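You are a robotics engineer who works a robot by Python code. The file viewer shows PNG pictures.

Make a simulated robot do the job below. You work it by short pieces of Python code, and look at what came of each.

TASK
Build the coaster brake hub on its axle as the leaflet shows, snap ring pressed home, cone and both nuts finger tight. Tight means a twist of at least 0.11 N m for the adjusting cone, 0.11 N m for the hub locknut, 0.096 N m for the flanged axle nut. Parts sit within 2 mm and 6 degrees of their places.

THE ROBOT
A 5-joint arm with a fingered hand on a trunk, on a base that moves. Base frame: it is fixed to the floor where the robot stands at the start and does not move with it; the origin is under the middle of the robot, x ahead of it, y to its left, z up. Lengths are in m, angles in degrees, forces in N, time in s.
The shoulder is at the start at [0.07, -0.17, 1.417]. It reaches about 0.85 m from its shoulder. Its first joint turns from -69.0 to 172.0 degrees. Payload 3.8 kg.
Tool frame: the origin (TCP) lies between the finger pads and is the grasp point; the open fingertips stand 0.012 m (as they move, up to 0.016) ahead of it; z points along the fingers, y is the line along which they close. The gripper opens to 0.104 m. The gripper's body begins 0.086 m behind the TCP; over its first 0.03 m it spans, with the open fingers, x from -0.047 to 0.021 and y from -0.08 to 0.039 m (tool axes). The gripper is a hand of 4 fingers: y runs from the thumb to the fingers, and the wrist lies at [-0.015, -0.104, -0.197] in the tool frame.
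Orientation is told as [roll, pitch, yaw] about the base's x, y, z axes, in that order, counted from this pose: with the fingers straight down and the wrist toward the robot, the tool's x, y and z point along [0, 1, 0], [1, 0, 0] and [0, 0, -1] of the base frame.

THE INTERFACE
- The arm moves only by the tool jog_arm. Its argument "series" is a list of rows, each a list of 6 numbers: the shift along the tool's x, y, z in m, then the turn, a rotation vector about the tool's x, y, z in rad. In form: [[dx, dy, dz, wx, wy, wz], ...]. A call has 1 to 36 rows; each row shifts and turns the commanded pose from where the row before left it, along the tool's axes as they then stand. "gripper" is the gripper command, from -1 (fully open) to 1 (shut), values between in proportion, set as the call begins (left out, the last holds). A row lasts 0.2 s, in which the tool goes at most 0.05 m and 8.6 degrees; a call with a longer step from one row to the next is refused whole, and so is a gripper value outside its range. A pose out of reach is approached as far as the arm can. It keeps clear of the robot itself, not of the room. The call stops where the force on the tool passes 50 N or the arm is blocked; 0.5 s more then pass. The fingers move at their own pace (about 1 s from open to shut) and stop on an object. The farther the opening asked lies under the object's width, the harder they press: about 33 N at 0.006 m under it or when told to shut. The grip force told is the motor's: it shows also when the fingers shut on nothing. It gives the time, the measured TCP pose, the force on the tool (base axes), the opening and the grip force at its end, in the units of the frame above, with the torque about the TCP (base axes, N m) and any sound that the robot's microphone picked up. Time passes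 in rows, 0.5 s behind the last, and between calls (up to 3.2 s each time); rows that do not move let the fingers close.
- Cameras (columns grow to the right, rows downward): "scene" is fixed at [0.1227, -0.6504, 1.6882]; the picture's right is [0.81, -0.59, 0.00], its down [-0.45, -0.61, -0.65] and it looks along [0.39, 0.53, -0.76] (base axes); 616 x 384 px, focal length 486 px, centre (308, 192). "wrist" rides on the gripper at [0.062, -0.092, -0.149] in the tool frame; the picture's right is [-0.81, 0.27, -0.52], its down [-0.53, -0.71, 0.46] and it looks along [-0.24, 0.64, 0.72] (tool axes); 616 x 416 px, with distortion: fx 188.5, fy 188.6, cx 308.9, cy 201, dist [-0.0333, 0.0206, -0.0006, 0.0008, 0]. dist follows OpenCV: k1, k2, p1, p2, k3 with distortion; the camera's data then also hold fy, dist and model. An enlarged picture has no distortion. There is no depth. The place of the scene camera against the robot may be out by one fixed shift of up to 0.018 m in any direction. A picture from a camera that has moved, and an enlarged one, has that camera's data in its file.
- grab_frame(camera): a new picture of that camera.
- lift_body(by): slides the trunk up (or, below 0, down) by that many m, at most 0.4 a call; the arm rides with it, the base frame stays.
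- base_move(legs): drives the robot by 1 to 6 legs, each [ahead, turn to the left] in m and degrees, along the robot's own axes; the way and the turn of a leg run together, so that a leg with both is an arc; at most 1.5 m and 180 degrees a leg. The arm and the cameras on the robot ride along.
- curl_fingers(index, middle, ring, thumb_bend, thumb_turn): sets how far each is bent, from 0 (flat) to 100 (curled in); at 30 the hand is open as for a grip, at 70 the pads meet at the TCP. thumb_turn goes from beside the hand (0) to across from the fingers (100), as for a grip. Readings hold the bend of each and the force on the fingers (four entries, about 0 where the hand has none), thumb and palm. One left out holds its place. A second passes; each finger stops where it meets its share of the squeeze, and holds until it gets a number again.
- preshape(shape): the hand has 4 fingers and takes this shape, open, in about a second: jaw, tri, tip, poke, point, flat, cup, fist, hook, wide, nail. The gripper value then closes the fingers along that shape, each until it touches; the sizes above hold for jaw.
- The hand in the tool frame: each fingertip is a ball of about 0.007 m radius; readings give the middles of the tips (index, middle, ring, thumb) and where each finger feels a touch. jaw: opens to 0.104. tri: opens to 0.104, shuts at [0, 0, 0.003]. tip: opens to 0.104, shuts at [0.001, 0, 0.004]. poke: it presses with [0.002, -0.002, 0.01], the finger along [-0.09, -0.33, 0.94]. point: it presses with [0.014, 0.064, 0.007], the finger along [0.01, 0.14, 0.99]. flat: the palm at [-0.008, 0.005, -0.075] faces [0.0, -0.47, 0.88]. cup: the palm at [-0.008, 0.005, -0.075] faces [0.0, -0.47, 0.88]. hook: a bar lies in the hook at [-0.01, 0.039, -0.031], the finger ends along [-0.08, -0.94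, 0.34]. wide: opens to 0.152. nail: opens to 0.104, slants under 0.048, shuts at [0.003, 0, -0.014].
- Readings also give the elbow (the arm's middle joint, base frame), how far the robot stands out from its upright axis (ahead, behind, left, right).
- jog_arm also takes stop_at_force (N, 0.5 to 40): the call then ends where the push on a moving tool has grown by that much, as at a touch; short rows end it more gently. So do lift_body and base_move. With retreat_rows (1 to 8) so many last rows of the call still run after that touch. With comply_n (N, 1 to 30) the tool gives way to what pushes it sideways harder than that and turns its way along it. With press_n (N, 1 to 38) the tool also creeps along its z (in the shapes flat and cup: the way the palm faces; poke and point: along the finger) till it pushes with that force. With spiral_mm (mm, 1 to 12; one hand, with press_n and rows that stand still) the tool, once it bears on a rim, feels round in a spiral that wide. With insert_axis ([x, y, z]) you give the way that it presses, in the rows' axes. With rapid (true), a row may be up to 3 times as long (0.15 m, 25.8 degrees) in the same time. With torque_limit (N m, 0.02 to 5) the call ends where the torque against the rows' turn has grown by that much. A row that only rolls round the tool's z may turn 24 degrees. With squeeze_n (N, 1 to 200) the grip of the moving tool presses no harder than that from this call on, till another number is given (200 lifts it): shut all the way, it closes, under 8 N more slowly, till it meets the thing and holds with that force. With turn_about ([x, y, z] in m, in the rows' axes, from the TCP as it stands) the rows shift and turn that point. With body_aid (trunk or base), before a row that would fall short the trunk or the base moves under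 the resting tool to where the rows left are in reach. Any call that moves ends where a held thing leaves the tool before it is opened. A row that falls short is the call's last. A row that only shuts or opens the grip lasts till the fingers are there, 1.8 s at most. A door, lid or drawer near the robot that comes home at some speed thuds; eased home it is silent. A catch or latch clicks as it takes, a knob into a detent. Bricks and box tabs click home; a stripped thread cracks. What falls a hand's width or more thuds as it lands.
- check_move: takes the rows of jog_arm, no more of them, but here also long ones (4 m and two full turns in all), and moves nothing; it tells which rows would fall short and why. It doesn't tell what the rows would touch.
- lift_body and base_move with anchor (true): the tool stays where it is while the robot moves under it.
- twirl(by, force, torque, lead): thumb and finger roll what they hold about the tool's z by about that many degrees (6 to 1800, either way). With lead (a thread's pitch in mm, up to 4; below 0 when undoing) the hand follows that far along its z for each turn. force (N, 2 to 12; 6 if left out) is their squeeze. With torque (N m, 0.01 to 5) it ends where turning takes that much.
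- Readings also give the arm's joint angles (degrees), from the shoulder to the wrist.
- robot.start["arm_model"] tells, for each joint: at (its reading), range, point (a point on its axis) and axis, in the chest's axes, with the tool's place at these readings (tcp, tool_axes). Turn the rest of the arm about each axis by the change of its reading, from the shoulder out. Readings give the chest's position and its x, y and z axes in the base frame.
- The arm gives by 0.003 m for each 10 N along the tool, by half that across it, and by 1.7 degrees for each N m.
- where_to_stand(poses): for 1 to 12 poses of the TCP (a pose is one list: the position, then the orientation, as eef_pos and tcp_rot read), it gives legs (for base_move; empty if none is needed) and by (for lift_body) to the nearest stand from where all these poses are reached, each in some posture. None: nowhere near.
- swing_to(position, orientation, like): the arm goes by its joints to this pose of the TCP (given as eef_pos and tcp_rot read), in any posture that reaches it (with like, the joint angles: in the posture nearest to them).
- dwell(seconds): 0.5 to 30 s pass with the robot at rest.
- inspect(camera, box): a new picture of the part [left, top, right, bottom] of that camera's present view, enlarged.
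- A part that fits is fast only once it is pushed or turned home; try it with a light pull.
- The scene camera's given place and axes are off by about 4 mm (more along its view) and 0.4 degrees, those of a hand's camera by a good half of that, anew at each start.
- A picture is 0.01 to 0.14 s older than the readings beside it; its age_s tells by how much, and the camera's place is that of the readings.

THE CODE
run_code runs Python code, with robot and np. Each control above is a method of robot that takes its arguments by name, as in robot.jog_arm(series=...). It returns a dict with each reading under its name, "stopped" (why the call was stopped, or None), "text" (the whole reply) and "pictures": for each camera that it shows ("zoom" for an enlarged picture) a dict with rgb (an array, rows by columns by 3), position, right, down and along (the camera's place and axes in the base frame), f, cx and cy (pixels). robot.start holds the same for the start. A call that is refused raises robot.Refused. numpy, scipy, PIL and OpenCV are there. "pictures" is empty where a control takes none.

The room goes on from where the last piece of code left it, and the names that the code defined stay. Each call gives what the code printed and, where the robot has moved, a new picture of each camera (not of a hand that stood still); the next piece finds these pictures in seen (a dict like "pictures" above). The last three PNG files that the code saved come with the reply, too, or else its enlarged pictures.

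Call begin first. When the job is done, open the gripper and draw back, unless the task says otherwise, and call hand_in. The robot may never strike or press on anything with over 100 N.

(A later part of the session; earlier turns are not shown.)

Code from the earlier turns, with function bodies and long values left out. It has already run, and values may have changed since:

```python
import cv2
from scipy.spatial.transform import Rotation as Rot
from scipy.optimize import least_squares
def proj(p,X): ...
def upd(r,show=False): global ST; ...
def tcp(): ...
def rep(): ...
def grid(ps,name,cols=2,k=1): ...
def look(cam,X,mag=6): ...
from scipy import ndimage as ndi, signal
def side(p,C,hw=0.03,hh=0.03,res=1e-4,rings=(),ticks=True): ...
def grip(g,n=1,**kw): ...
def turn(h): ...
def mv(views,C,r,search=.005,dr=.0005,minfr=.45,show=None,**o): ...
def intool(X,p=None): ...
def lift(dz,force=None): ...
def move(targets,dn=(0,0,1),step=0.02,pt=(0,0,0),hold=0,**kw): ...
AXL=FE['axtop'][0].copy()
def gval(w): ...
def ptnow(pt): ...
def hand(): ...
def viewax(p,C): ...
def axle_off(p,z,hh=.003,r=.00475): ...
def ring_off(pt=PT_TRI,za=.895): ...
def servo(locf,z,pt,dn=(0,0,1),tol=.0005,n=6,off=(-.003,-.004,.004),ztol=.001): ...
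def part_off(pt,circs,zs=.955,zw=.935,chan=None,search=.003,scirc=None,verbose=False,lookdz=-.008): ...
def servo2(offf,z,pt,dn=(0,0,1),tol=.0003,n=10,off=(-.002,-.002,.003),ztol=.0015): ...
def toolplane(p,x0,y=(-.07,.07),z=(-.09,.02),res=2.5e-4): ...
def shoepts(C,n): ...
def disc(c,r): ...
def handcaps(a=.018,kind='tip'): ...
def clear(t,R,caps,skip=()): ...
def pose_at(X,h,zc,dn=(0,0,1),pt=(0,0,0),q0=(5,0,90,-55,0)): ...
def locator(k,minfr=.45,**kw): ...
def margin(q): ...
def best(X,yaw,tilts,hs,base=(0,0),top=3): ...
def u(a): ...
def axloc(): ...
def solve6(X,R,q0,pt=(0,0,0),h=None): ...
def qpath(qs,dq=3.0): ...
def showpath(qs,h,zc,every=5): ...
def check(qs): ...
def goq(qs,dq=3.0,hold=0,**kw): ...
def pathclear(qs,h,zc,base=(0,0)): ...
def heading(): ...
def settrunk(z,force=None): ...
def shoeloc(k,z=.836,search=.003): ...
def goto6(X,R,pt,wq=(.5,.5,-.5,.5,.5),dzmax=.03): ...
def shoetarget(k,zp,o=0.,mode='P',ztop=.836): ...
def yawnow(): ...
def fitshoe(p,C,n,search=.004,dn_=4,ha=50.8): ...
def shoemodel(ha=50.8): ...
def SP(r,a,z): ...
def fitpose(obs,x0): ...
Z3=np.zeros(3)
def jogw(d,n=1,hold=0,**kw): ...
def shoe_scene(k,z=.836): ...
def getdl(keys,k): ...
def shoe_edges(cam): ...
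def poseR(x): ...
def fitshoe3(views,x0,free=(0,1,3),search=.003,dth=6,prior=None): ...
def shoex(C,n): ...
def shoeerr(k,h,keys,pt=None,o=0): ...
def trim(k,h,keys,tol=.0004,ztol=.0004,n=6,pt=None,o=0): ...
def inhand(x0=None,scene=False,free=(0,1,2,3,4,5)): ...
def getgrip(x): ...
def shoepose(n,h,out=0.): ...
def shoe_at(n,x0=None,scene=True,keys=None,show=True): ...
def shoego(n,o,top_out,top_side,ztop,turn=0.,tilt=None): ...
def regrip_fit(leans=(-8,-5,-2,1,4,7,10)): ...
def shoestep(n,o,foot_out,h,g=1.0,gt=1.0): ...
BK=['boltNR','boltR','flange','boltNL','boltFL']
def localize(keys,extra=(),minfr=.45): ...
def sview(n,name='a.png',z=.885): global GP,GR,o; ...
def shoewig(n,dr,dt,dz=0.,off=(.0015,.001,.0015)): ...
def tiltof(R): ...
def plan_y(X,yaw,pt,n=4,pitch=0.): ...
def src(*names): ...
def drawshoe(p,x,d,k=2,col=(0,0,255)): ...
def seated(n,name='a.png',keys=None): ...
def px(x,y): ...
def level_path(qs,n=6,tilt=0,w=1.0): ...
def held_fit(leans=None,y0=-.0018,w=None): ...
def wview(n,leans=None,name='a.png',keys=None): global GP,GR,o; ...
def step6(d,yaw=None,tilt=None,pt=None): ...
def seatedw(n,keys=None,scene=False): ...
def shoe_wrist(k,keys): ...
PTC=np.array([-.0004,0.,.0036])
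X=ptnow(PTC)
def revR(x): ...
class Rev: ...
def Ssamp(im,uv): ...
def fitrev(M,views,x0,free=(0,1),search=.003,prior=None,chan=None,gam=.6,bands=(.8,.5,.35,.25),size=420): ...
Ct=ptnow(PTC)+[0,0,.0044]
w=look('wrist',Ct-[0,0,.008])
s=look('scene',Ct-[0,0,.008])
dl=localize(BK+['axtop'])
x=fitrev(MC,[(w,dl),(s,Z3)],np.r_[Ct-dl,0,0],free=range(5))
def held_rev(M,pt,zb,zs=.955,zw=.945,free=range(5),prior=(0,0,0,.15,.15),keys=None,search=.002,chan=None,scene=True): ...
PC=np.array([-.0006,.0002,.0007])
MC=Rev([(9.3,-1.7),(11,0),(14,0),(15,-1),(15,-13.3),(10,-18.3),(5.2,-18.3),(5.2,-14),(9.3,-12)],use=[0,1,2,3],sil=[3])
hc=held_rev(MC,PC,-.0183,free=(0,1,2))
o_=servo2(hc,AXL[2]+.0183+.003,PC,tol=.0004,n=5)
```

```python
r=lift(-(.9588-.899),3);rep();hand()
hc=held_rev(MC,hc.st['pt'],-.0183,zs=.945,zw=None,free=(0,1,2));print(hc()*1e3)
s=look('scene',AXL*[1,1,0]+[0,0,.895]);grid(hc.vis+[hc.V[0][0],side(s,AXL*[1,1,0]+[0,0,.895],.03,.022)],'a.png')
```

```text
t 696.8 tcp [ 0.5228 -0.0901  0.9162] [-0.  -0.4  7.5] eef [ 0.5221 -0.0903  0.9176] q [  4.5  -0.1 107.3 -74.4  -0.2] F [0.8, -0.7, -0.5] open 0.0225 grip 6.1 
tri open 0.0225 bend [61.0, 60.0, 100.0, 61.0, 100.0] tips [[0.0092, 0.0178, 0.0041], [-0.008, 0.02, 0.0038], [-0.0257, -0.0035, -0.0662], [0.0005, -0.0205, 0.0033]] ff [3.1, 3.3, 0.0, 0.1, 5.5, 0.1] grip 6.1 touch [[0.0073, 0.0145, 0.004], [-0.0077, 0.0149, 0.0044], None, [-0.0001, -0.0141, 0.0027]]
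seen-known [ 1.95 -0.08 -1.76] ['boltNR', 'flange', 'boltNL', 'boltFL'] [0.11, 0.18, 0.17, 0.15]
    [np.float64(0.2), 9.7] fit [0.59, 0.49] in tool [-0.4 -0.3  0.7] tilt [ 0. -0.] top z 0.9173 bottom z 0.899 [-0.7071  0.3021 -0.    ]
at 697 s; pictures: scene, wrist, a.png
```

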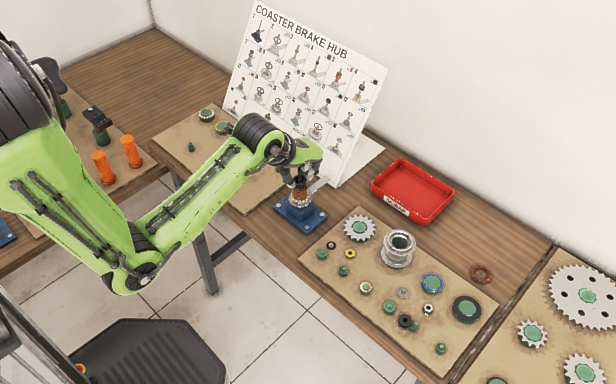

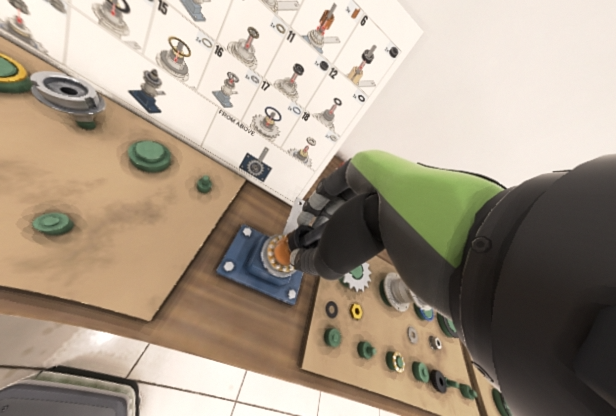

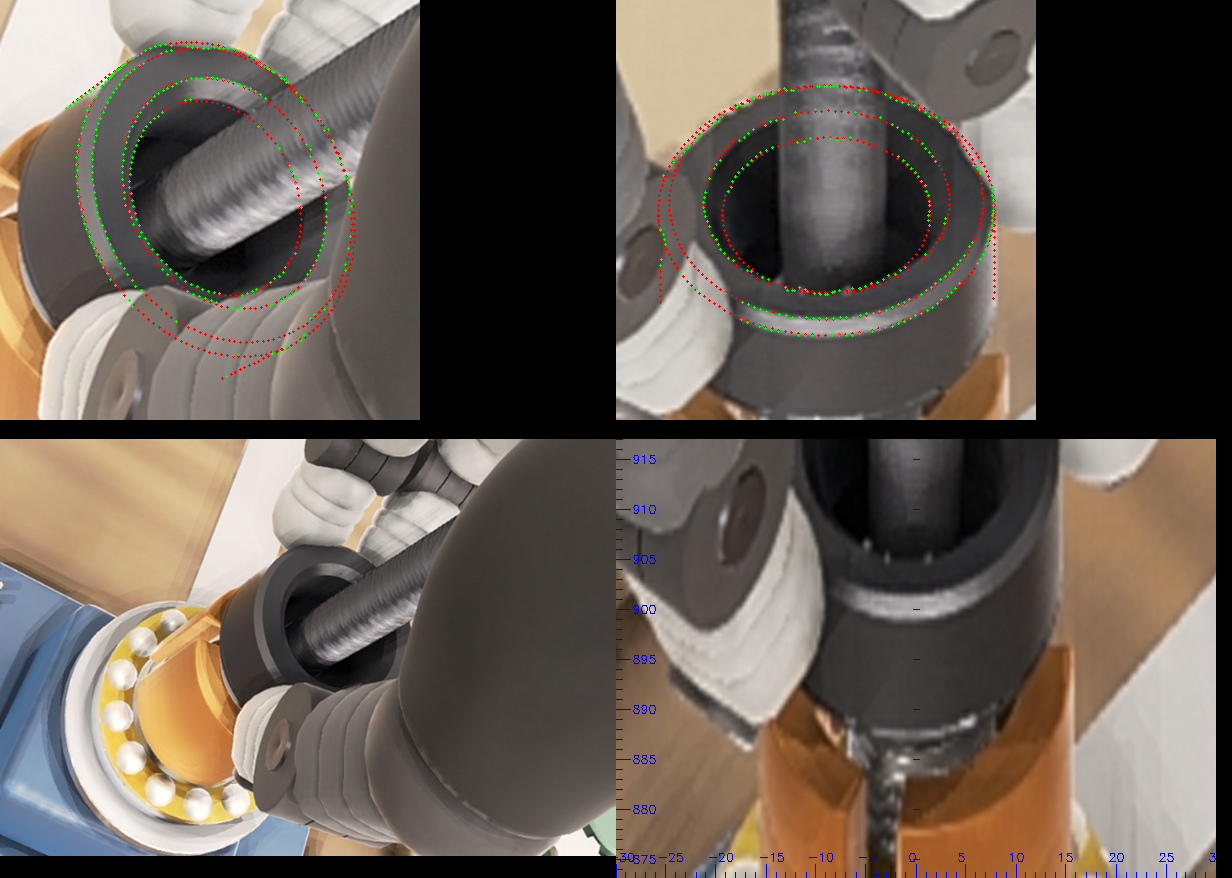

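```python
def mf(t=.6):
    r=upd(robot.dwell(seconds=t));return np.array(r['mean force'])
F0=mf();print(F0)
for i in range(5):
    r=lift(-.002,2.5);F=mf();print(round(tcp()[0][2],4),F-F0,r['stopped'] and 'stop')
    if F[2]-F0[2]>.5: break
print(hc()*1e3)
s=look('scene',AXL*[1,1,0]+[0,0,.895]);grid(hc.vis+[hc.V[0][0],side(s,AXL*[1,1,0]+[0,0,.89],.03,.022)],'a.png')
```

```text
[ 1.02 -0.11 -0.97]
0.9136 [-0.99 -0.24  0.48] None
0.9129 [-1.09  0.    0.22] None
0.9114 [-0.65  0.14  1.12] None
seen-known [ 0.81  0.97 -0.54] ['boltNR', 'flange', 'boltNL', 'boltFL'] [0.1, 0.21, 0.14, 0.09]
    [np.float64(0.28), 9.7] fit [0.6, 0.47] in tool [-0.4 -0.3  0.5] tilt [ 0.1 -0. ] top z 0.9115 bottom z 0.8932 [-0.756  -0.0037 -0.    ]
at 701 s; pictures: scene, wrist, a.png
```

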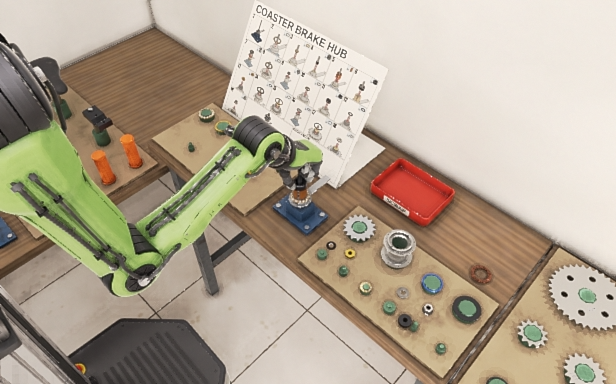

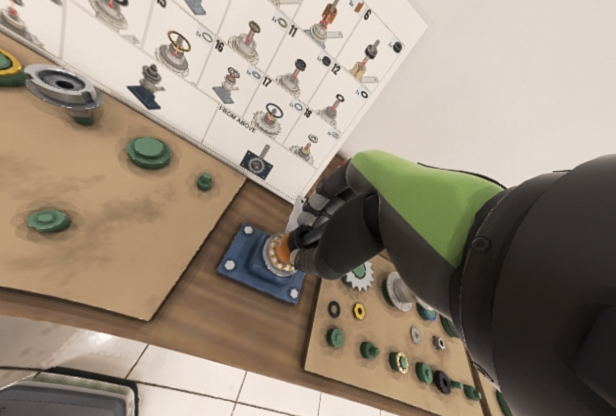

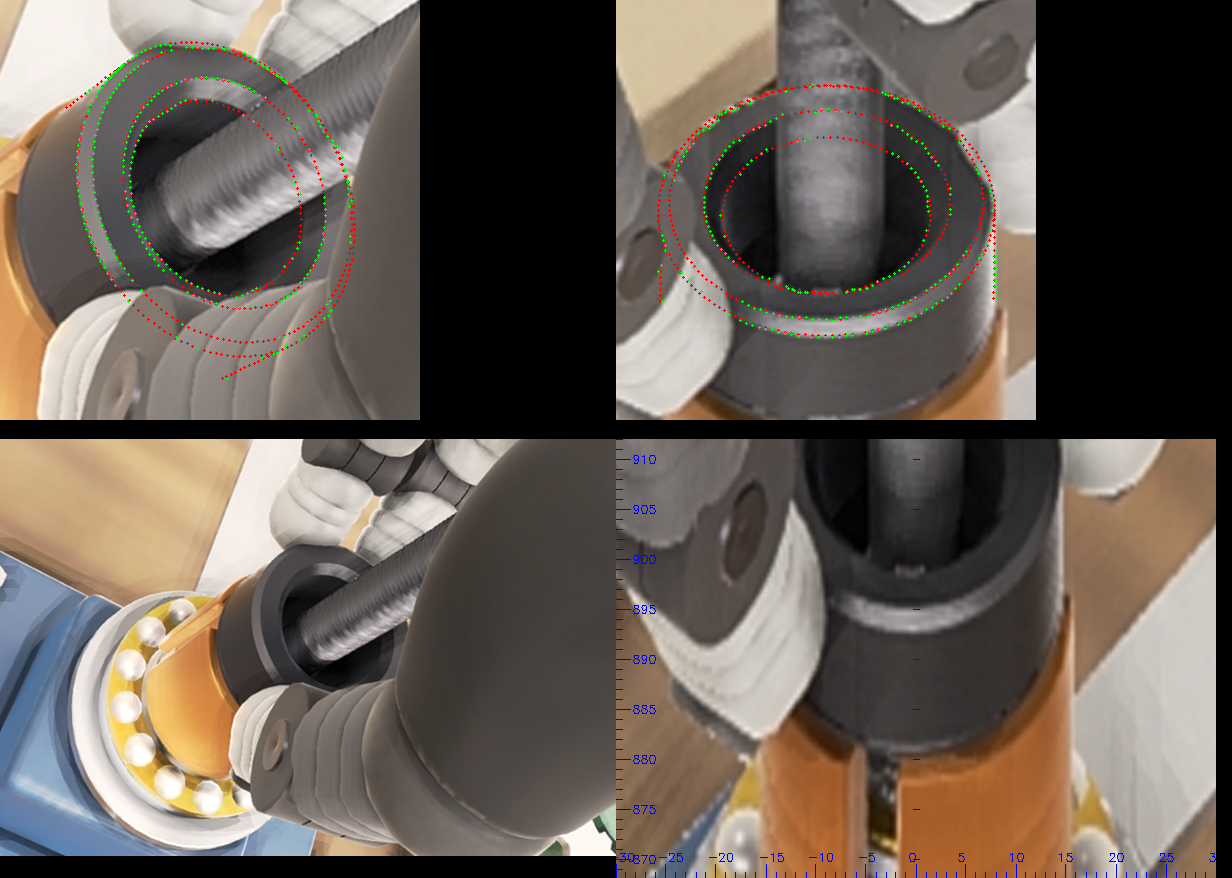

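```python
r=lift(-.001,2.5);F=mf();print(round(tcp()[0][2],4),F,r['stopped'] and 'stop')
print(hc()*1e3)
s=look('scene',AXL*[1,1,0]+[0,0,.895]);grid(hc.vis+[hc.V[0][0],side(s,AXL*[1,1,0]+[0,0,.89],.03,.022)],'a.png')
```

```text
0.9107 [0.01 0.22 1.61] None
seen-known [ 0.32  0.81 -0.98] ['boltNR', 'flange', 'boltNL', 'boltFL'] [0.14, 0.22, 0.2, 0.05]
    [np.float64(0.25), 9.7] fit [0.59, 0.48] in tool [-0.4 -0.3  0.2] tilt [ 0. -0.] top z 0.9115 bottom z 0.8932 [-0.6658 -0.0826 -0.    ]
at 702 s; pictures: scene, wrist, a.png
```

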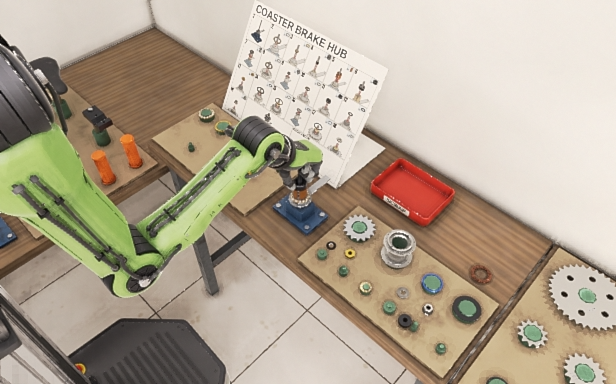

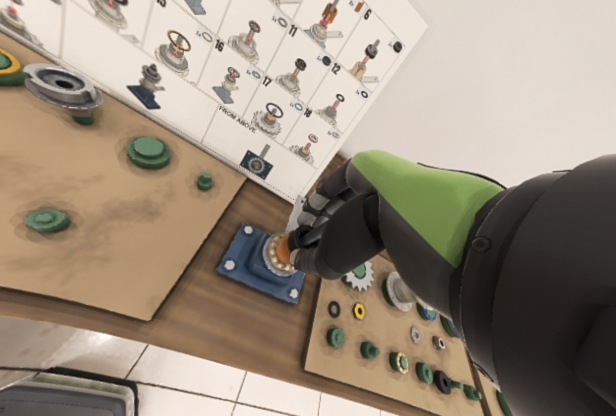

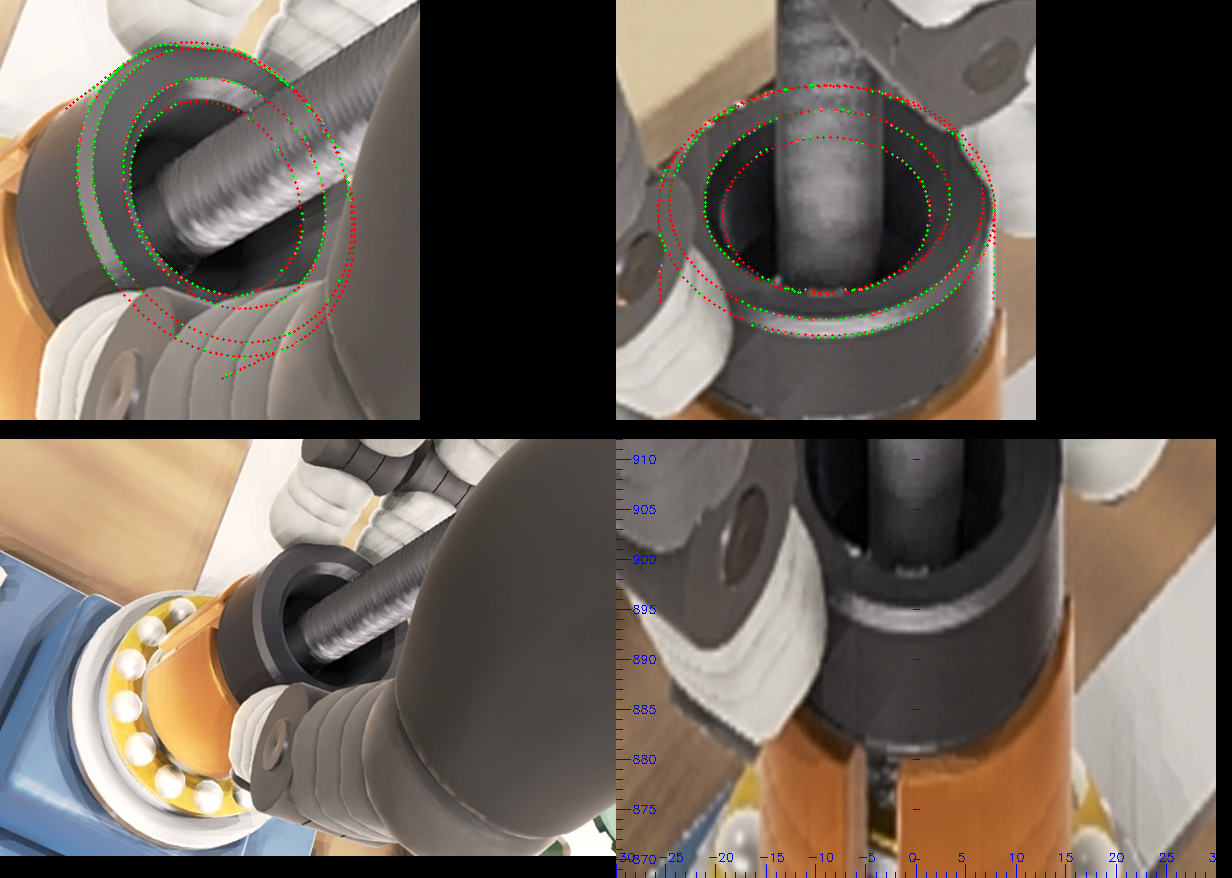

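```python
grip(gval(.042),2);lift(.02,3);X=ptnow(PTC);move([[X[0],X[1],1.0]],pt=PTC,hold=1);rep()
dl=localize(BK);Ct=AXL*[1,1,0]+[0,0,.9115];w=look('wrist',Ct-[0,0,.012]);s=look('scene',Ct-[0,0,.012])
x=fitrev(MC,[(w,dl),(s,Z3)],np.r_[Ct,0,0],free=range(5),search=.001,prior=(0,0,0,.3,.3));print((x[:3]-Ct)*1e3,np.degrees(x[3:]),fitrev.fr)
v=seatedw(279.7,scene=True)+seatedw(159.7,scene=True)
grid([w,side(s,AXL*[1,1,0]+[0,0,.885],.03,.022)]+v,'a.png')
```

```text
t 706.8 tcp [ 0.5209 -0.0902  1.0031] [0.  0.2 7.5] eef [ 0.522  -0.0902  1.0037] q [  9.8  -0.1 116.6 -89.6  -0.1] F [0.6, -0.5, -0.1] open 0.0407 grip 0.1 
seen-known [-0.26 -0.3  -0.82] ['boltNR', 'flange', 'boltNL', 'boltFL'] [0.11, 0.17, 0.2, 0.06]
[-0.255  -0.0637 -0.4596] [-0.2087  0.1532] [0.71, 0.59]
seen-known [-0.27 -0.3  -0.83] ['boltNR', 'flange', 'boltNL', 'boltFL'] [0.11, 0.17, 0.2, 0.06]
279.7 out -0.00 side 0.01 turn -0.6 [0.09, 0.28]
seen-known [-0.27 -0.3  -0.8 ] ['boltNR', 'flange', 'boltNL', 'boltFL'] [0.11, 0.18, 0.2, 0.07]
159.7 out 0.27 side -0.74 turn -1.3 [0.18, 0.27]
at 707 s; pictures: scene, wrist, a.png
```

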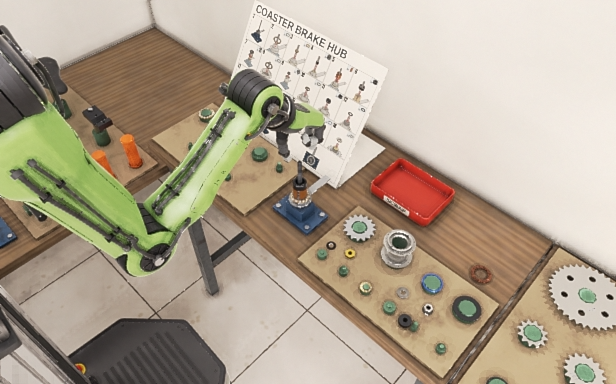

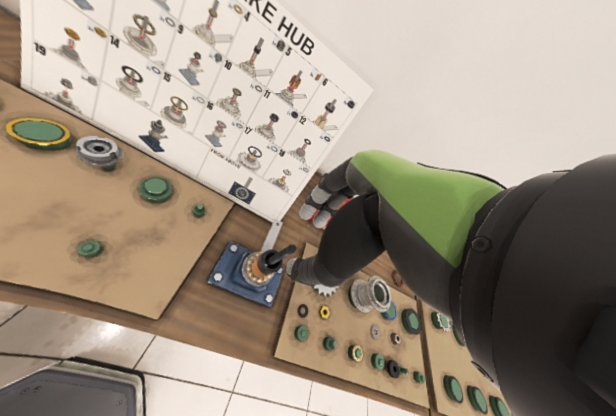

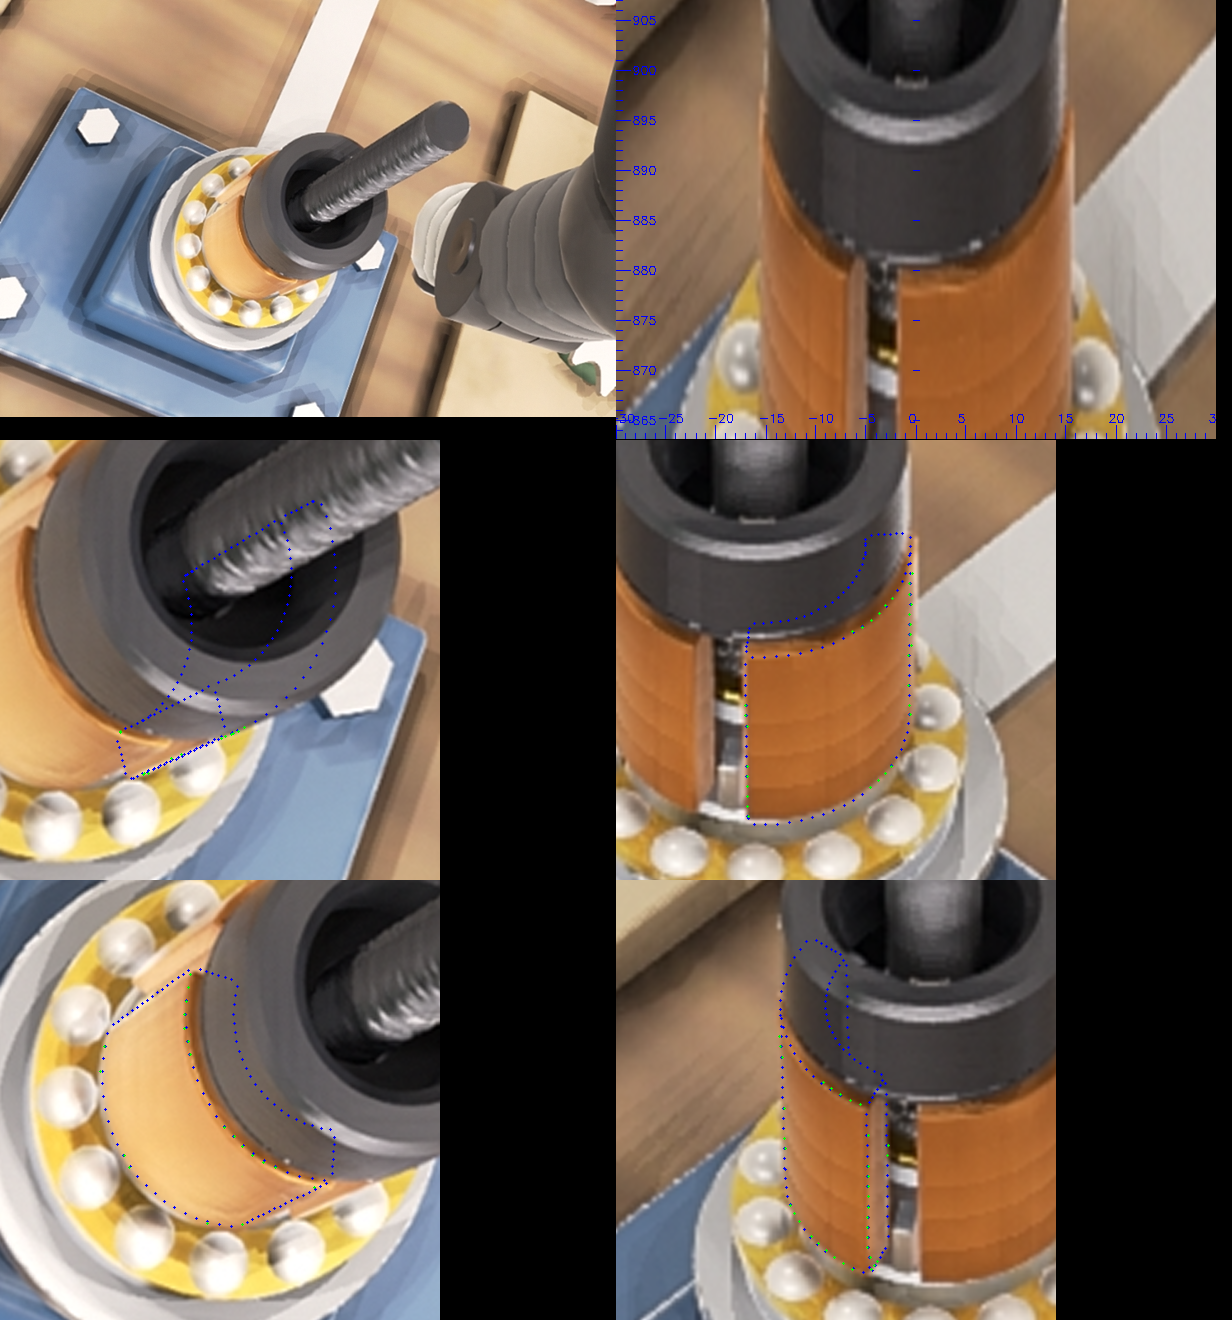

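```python
settrunk(1.43);turn(-14);move([[.59,-.30,1.0]],pt=PTC,hold=1);rep()
Cs=np.array([.605,-.313,.85]);w=look('wrist',Cs,5);s=look('scene',Cs)
grid([w,s,side(w,Cs,.04,.04,2e-4),side(s,Cs,.04,.04,2e-4)],'a.png')
```

```text
chest [ 0.0007 -0.0028  1.4285] heading -14.04 [-0.0029, -0.0013, -14.3]
t 711.6 tcp [ 0.5878 -0.2983  1.0028] [  0.1   0.1 -12.7] eef [ 0.5882 -0.2995  1.0036] q [ 28.7  -0.9  78.5 -70.3  -1.1] F [-1.0, -1.0, -1.0] open 0.0407 grip 0.0
at 712 s; pictures: scene, wrist, a.png
```

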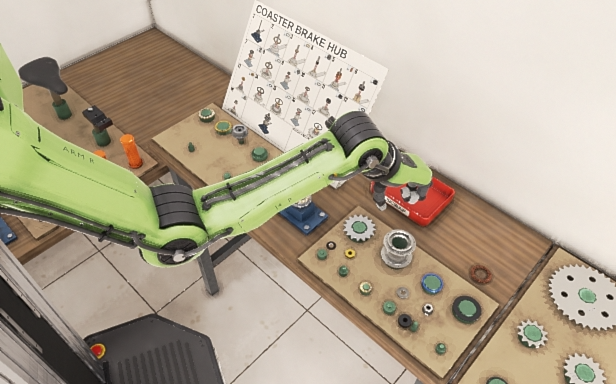

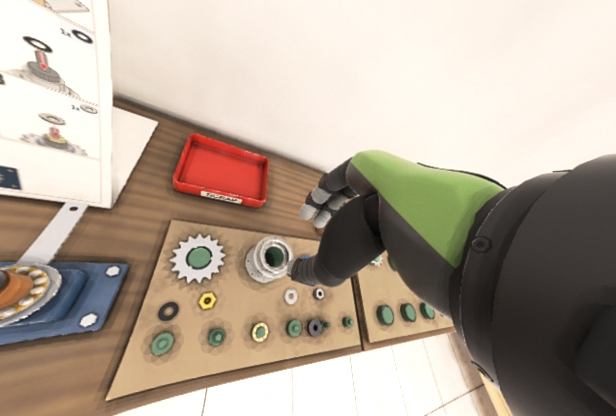

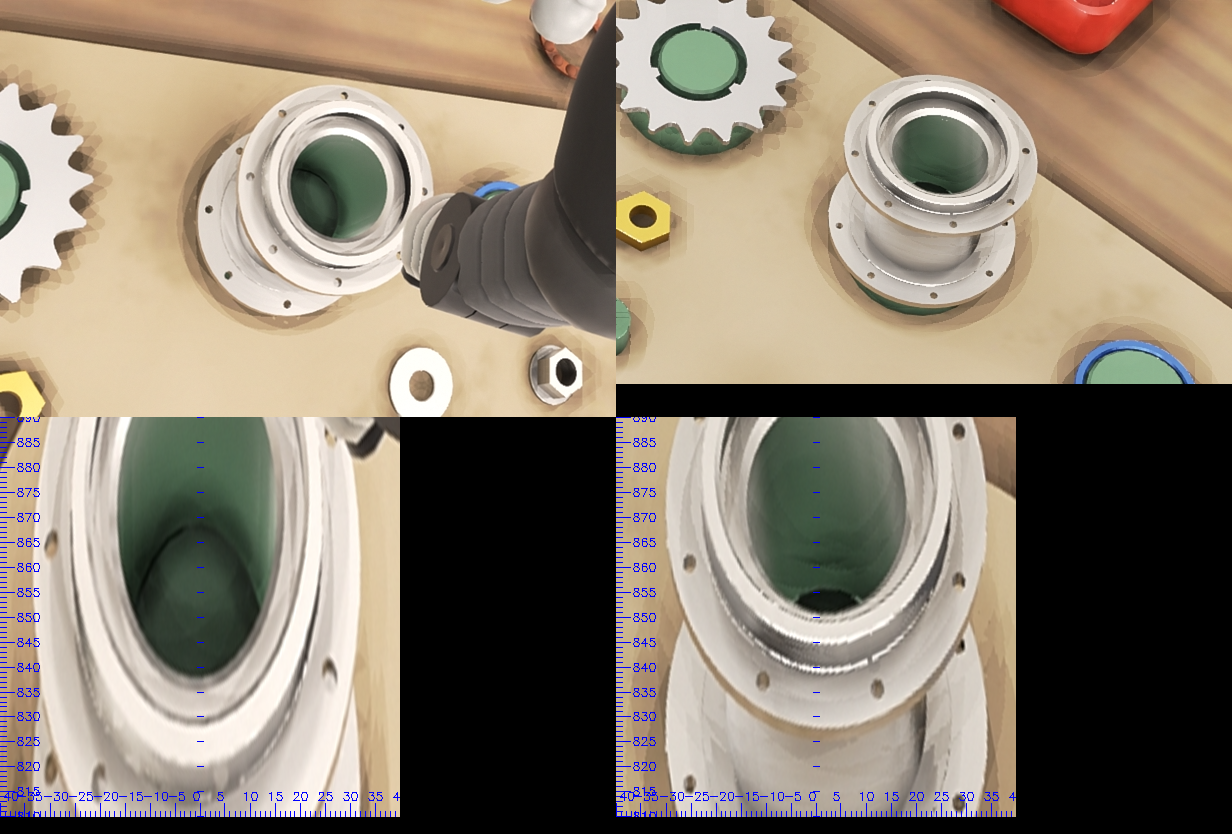

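```python
dl=localize(['locknut','swasher','kwasher','fnut','cone']);
def shifted(p,d):
    p=dict(p);p['position']=p['position']-d;return p
w=shifted(look('wrist',Cs+[0,0,.015]),dl);sh=[]
for C_,r_,o_ in (([.605,-.3135,.8715],.0325,{}),([.605,-.3135,.880],.0215,{}),([.605,-.3135,.880],.0245,{}),([.605,-.3135,.871],.016,dict(chan=(1,-.5,0),pol=1))):
    try: print(mv([w,s],C_,r_,search=.005,dr=.001,minfr=.25,show=sh,**o_))
    except Exception as e: print('fail',e)
grid(sh,'a.png',cols=4,k=1.5)
z=[robot.inspect(camera='scene',box=b)['pictures']['zoom'] for b in ([232,45,312,105],[280,70,365,134])];grid(z,'b.png',cols=1,k=1.6)
```

```text
seen-known [ 0.33  1.54 -1.01] ['locknut', 'swasher', 'kwasher', 'fnut', 'cone'] [0.04, 0.07, 0.06, 0.02, 0.06]
(array([ 0.6059, -0.3149,  0.8746]), 0.032033933670781306, array([0.01, 0.01]), [np.float64(0.89), np.float64(0.98)])
(array([ 0.6059, -0.3148,  0.8793]), 0.02157145663973363, array([0.05, 0.05]), [np.float64(0.68), np.float64(0.76)])
(array([ 0.6059, -0.3149,  0.8806]), 0.02499086687454678, array([0.03, 0.03]), [np.float64(0.76), np.float64(0.97)])
(array([ 0.6059, -0.3149,  0.8736]), 0.015943100640241417, array([0.03, 0.03]), [np.float64(0.9), np.float64(0.81)])
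at 712 s; pictures: a.png, b.png
```

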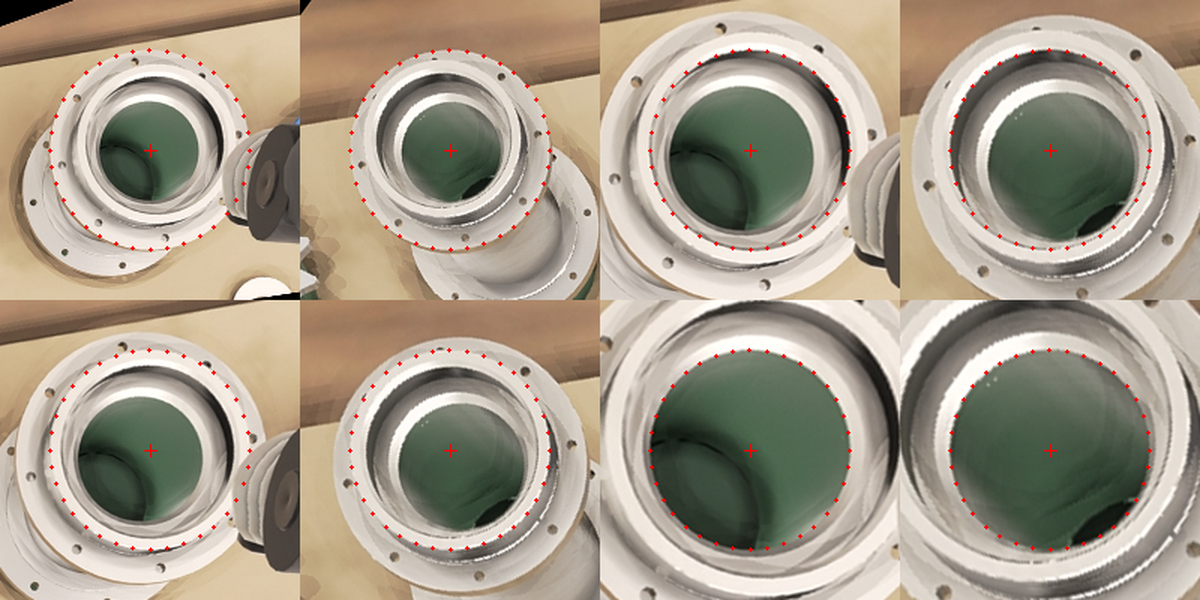

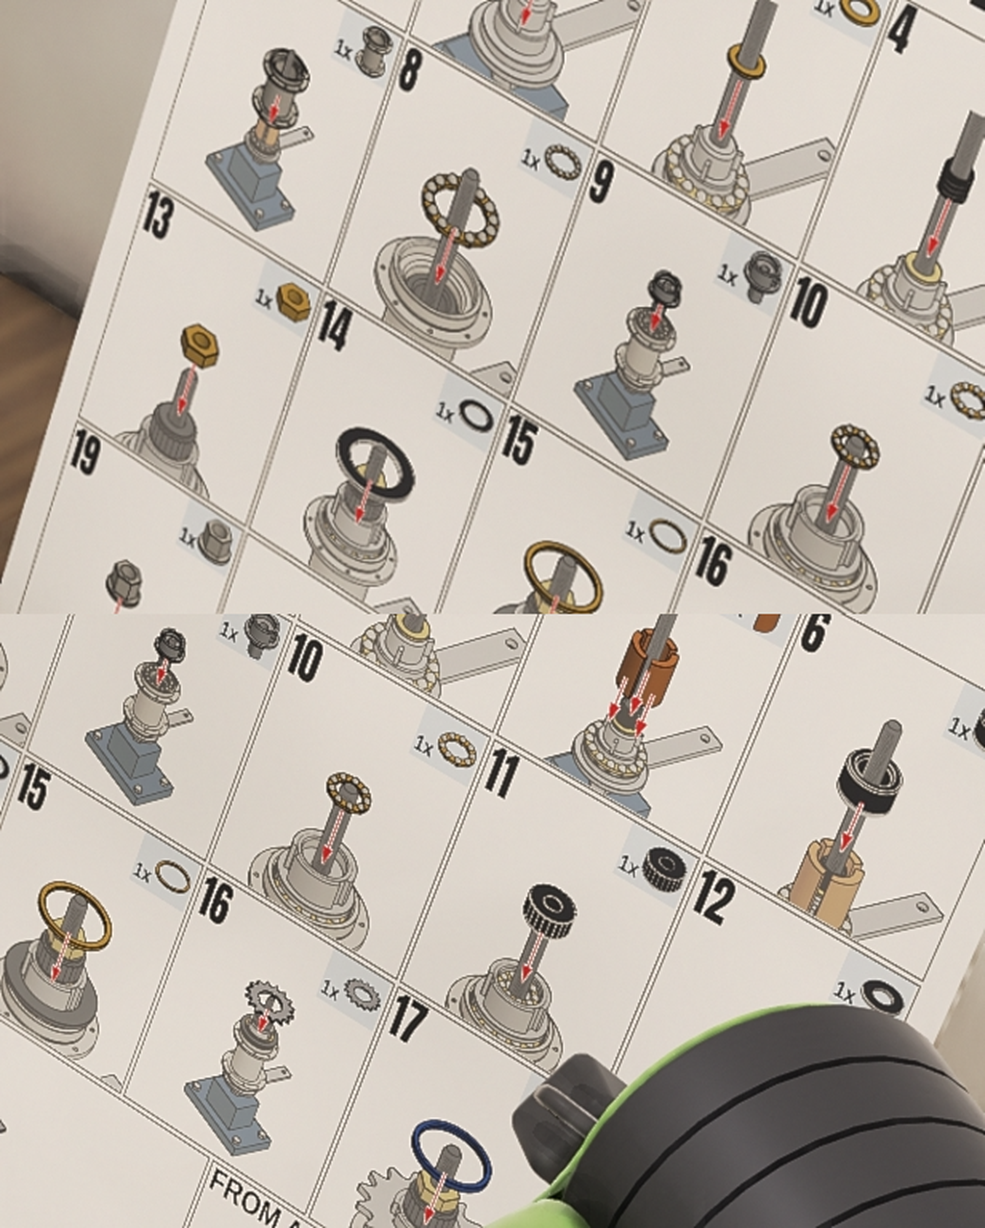

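```python
w=shifted(look('wrist',Cs,5),dl)
def shellM(H=60,ft=5.5,fb=7.5,rb=19.5):
    top=[(16,-7.4),(18,-5.8),(21.5,-5.8),(21.5,-.8),(22.3,0),(24.3,0),(25,-.7),(25,-ft),(32,-ft),(32,-fb),(rb+2,-fb),(rb,-fb-3)]
    return Rev(top+[(r,-H-z) for r,z in top[::-1]],use=[0,3,6,8,9,14,15],sil=[11],ds=.001)
for H in (56,58,59,60,61,62,64):
    MS=shellM(H);x=fitrev(MS,[(w,Z3),(s,Z3)],[.6059,-.3149,.8812,0,0],free=(0,1,2),search=0);print(H,x,fitrev.fr)
MS=shellM(60);x=fitrev(MS,[(w,Z3),(s,Z3)],[.6059,-.3149,.8812,0,0],free=(0,1,2),search=0,size=700);grid(fitrev.vis,'a.png')
```

```text
56 [ 0.6059 -0.315   0.8811  0.      0.    ] [0.53, 0.38]
58 [ 0.6059 -0.315   0.8811  0.      0.    ] [0.56, 0.48]
59 [ 0.606 -0.315  0.881  0.     0.   ] [0.5, 0.32]
60 [ 0.6059 -0.315   0.8811  0.      0.    ] [0.49, 0.41]
61 [ 0.6059 -0.315   0.8811  0.      0.    ] [0.49, 0.33]
62 [ 0.6059 -0.315   0.881   0.      0.    ] [0.47, 0.33]
64 [ 0.6059 -0.315   0.881   0.      0.    ] [0.47, 0.32]
at 712 s; pictures: a.png
```

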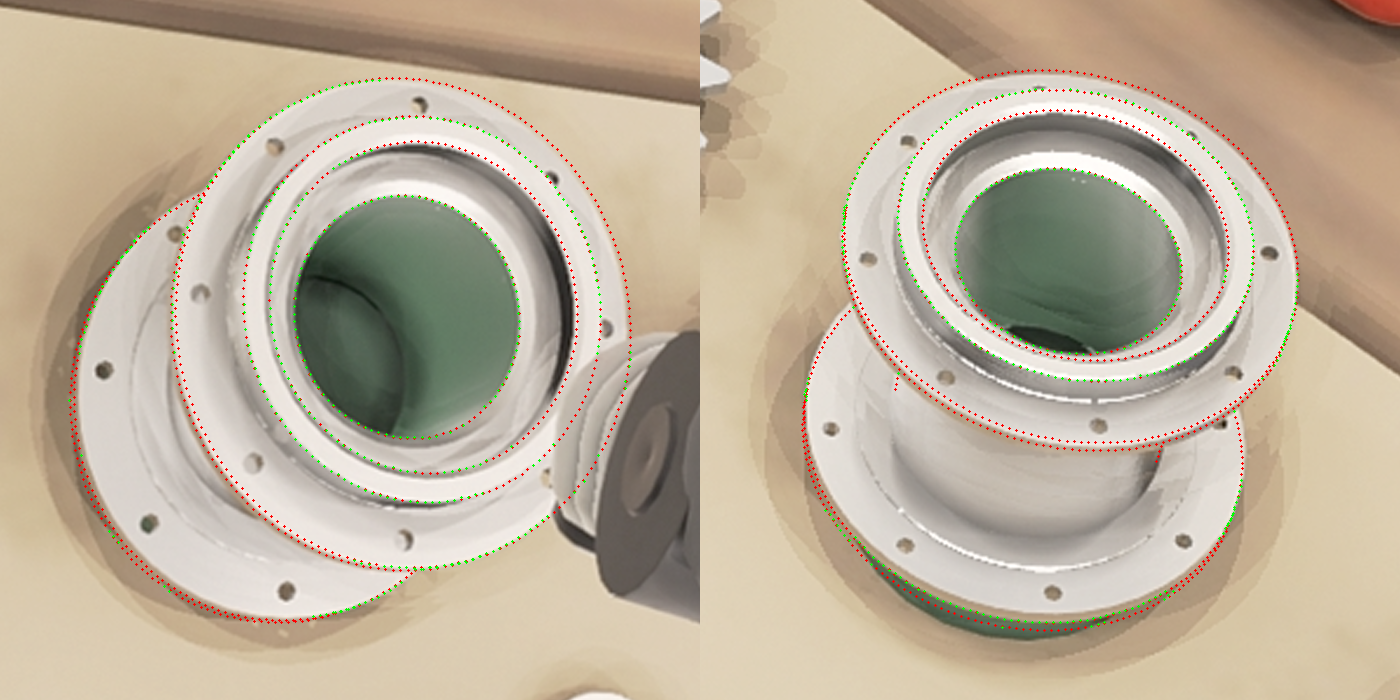

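```python
res=[]
for H in (58,58.5,59,59.5):
  for ft,fb in ((6,8),(6.3,8.3),(6.5,8.5),(6,8.5),(6.5,9),(7,9)):
    MS=shellM(H,ft,fb,20);x=fitrev(MS,[(w,Z3),(s,Z3)],[.6059,-.3149,.8811,0,0],free=(0,1,2),search=0,bands=(.3,.25));res.append((sum(fitrev.fr),H,ft,fb,fitrev.fr,round(x[2],4)))
res.sort(reverse=True);print(res[:5])
_,H,ft,fb,_,_=res[0];MS=shellM(H,ft,fb,20);xs=fitrev(MS,[(w,Z3),(s,Z3)],[.6059,-.3149,.8812,0,0],free=range(5),search=0,size=700);grid(fitrev.vis,'a.png');print(xs)
```

```text
[(1.44, 59, 6.5, 9, [0.7, 0.74], np.float64(0.8811)), (1.34, 59, 6.5, 8.5, [0.68, 0.66], np.float64(0.8811)), (1.3399999999999999, 59.5, 6.5, 9, [0.69, 0.65], np.float64(0.8812)), (1.33, 59.5, 7, 9, [0.65, 0.68], np.float64(0.8813)), (1.31, 58.5, 6.5, 9, [0.67, 0.64], np.float64(0.8811))]
[ 0.6059 -0.315   0.8811  0.0014 -0.0008]
at 712 s; pictures: a.png
```

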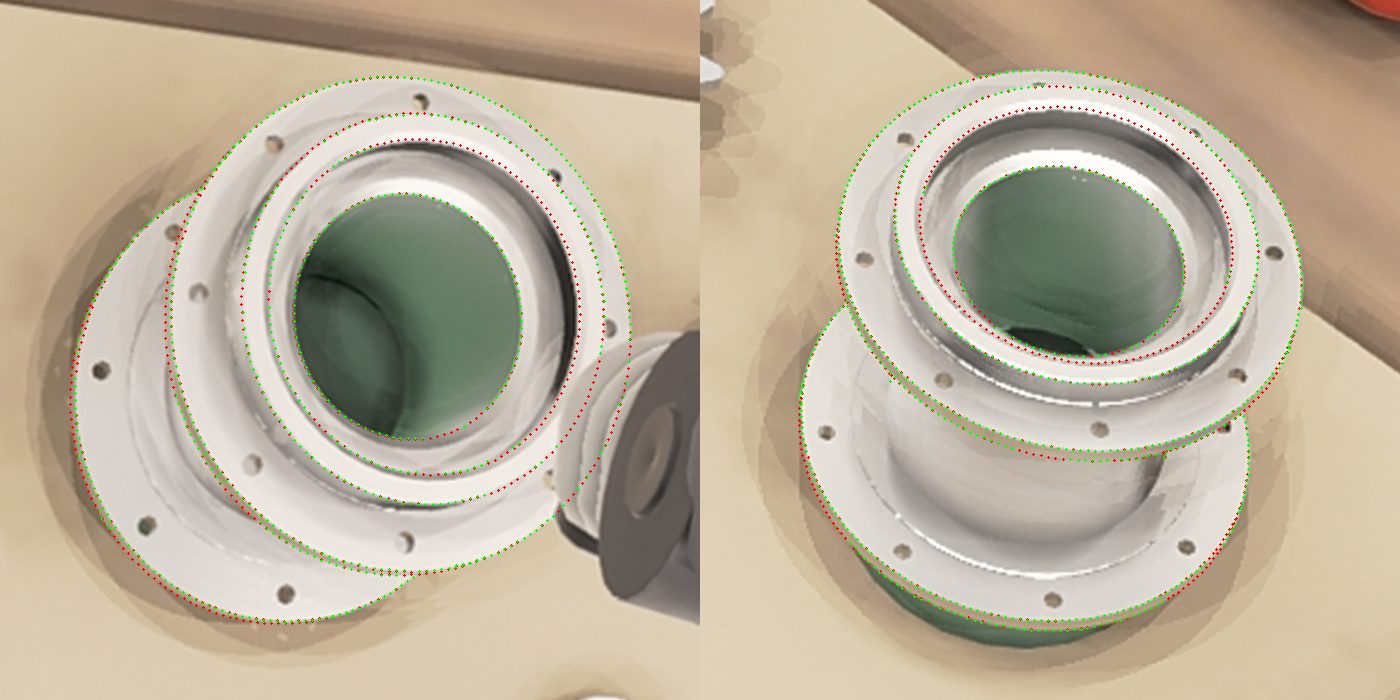

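```python
SHL=xs[:3].copy();PTS=np.array([-.0004,0.,.0036]);RK=['locknut','swasher','kwasher','fnut','cone']
def revloc(M,C,keys=RK,mag=5,search=.003,chan=None,minfr=.3,lookdz=-.02):
    def f():
        f.dl=localize(keys);f.w=look('wrist',C+[0,0,lookdz],mag);x=fitrev(M,[(f.w,f.dl)],np.r_[C,0,0],free=(0,1),search=search,chan=chan);f.vis=fitrev.vis
        print('   fit',fitrev.fr,'moved',((x[:2]-C[:2])*1e3).round(2),end=' ')
        if fitrev.fr[0]<minfr: raise RuntimeError('weak')
        return x[:3]+f.dl
    return f
Ls=revloc(MS,SHL)
grip(gval(.080),1,squeeze_n=15);move([[SHL[0],SHL[1],.93]],pt=PTS);settrunk(1.40);move([[SHL[0],SHL[1],.897]],pt=PTS,hold=1)
servo(Ls,.893,PTS,tol=.0006,n=3);hand();rep();grid(Ls.vis+[look('scene',SHL)],'a.png')
```

```text
seen-known [ 0.68  0.78 -0.08] ['locknut', 'swasher', 'kwasher', 'fnut', 'cone'] [0.08, 0.04, 0.16, 0.11, 0.12]
   fit [0.69] moved [-0.02  0.11]   servo err [ 0.83  0.57 -2.82]
seen-known [ 0.89  1.08 -0.04] ['locknut', 'swasher', 'kwasher', 'fnut', 'cone'] [0.09, 0.06, 0.17, 0.11, 0.11]
   fit [0.65] moved [-0.04  0.04]   servo err [-0.28 -0.11 -0.41]
tri open 0.0815 bend [39.0, 39.0, 95.0, 39.0, 98.0] tips [[0.0096, 0.0455, 0.0043], [-0.0084, 0.0465, 0.0043], [-0.0247, -0.0068, -0.0559], [0.0002, -0.0484, 0.0026]] ff [0.1, 0.0, 0.0, 0.0, 0.0, 0.0] grip 0.0 touch None
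t 716.2 tcp [ 0.6071 -0.3133  0.897 ] [  0.   -0.1 -14.1] eef [ 0.6072 -0.3138  0.8968] q [ 32.4   0.   56.  -51.3   0.1] F [-0.8, 0.0, 0.1] open 0.0815 grip 0.0
at 716 s; pictures: scene, wrist, a.png
```

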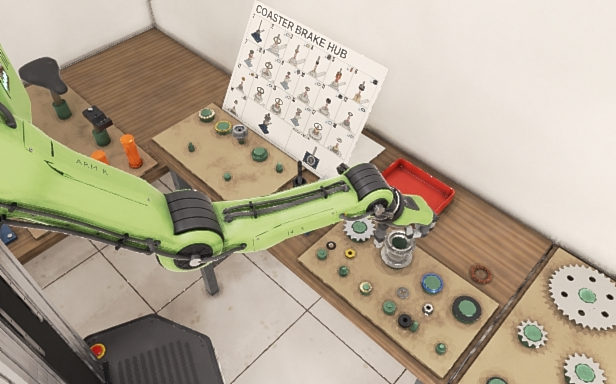

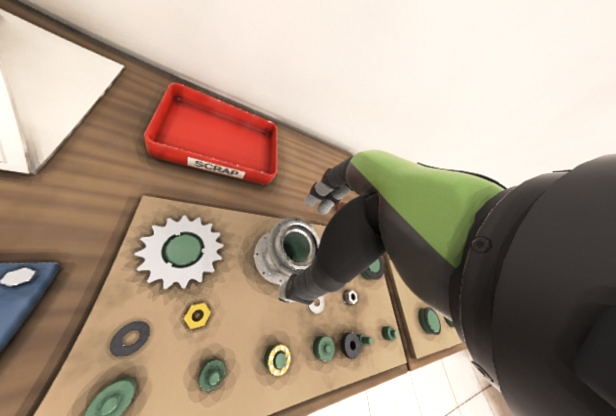

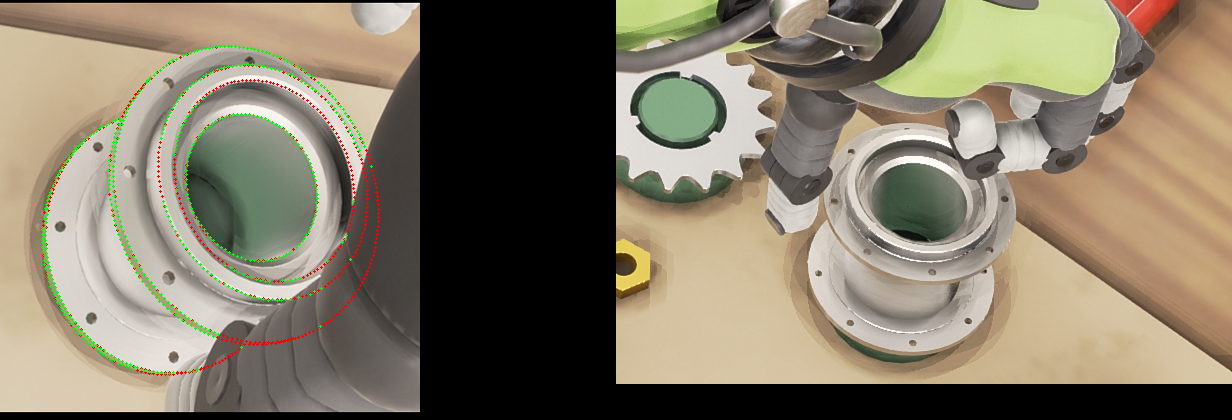

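```python
PTS=np.array([.0002,-.0005,.0036])
X=ptnow(PTS);move([[X[0],X[1],.8712]],pt=PTS,step=.007,hold=1,stop_at_force=4)
servo(Ls,.8712,PTS,tol=.0006,n=3,off=(-.0015,-.0015,.002));rep();v=list(Ls.vis)
grip(gval(.066),2,squeeze_n=15);grip(1,3,squeeze_n=15);hand();rep();Ls();grid(v+Ls.vis+[look('scene',SHL)],'a.png')
```

```text
seen-known [0.84 0.06 0.45] ['locknut', 'swasher', 'kwasher', 'fnut', 'cone'] [0.04, 0.1, 0.08, 0.03, 0.05]
   fit [0.58] moved [-0.01  0.1 ]   servo err [-0.3  -0.29  0.56]
t 717.6 tcp [ 0.6075 -0.3148  0.8742] [ -0.    0.  -14.1] eef [ 0.6074 -0.3133  0.8733] q [ 33.7   0.1  49.1 -45.8   0.1] F [-1.1, -1.3, -0.8] open 0.0815 grip 0.1 
tri open 0.038 bend [58.0, 56.0, 100.0, 55.0, 100.0] tips [[0.0085, 0.0241, 0.0021], [-0.01, 0.0266, 0.004], [-0.0244, -0.0064, -0.0651], [0.0003, -0.025, 0.0015]] ff [5.8, 8.5, 0.0, 0.0, 12.7, 0.0] grip 10.6 touch [[0.0071, 0.0278, -0.0138], [-0.0092, 0.0249, 0.0003], None, [-0.0013, -0.025, -0.0108]]
t 720.9 tcp [ 0.6068 -0.3137  0.8754] [ -0.   -0.1 -14.1] eef [ 0.6078 -0.3133  0.874 ] q [ 33.6   0.1  49.5 -46.    0.1] F [0.2, 0.11, 0.05] open 0.038 grip 10.6 
seen-known [-0.35  1.38  0.7 ] ['locknut', 'swasher', 'kwasher', 'fnut', 'cone'] [0.05, 0.09, 0.11, 0.1, 0.05]
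   fit [0.18] moved [2.08 1.03] Traceback (most recent call last):
  File "code171", line 4, in <module>
    grip(gval(.066),2,squeeze_n=15);grip(1,3,squeeze_n=15);hand();rep();Ls();grid(v+Ls.vis+[look('scene',SHL)],'a.png')
                                                                        ~~^^
  File "code170", line 6, in f
    if fitrev.fr[0]<minfr: raise RuntimeError('weak')
                           ^^^^^^^^^^^^^^^^^^^^^^^^^^
RuntimeError: weak
at 721 s; pictures: scene, wrist, 1718_zoom.png, 1719_zoom.png, 1720_zoom.png
```

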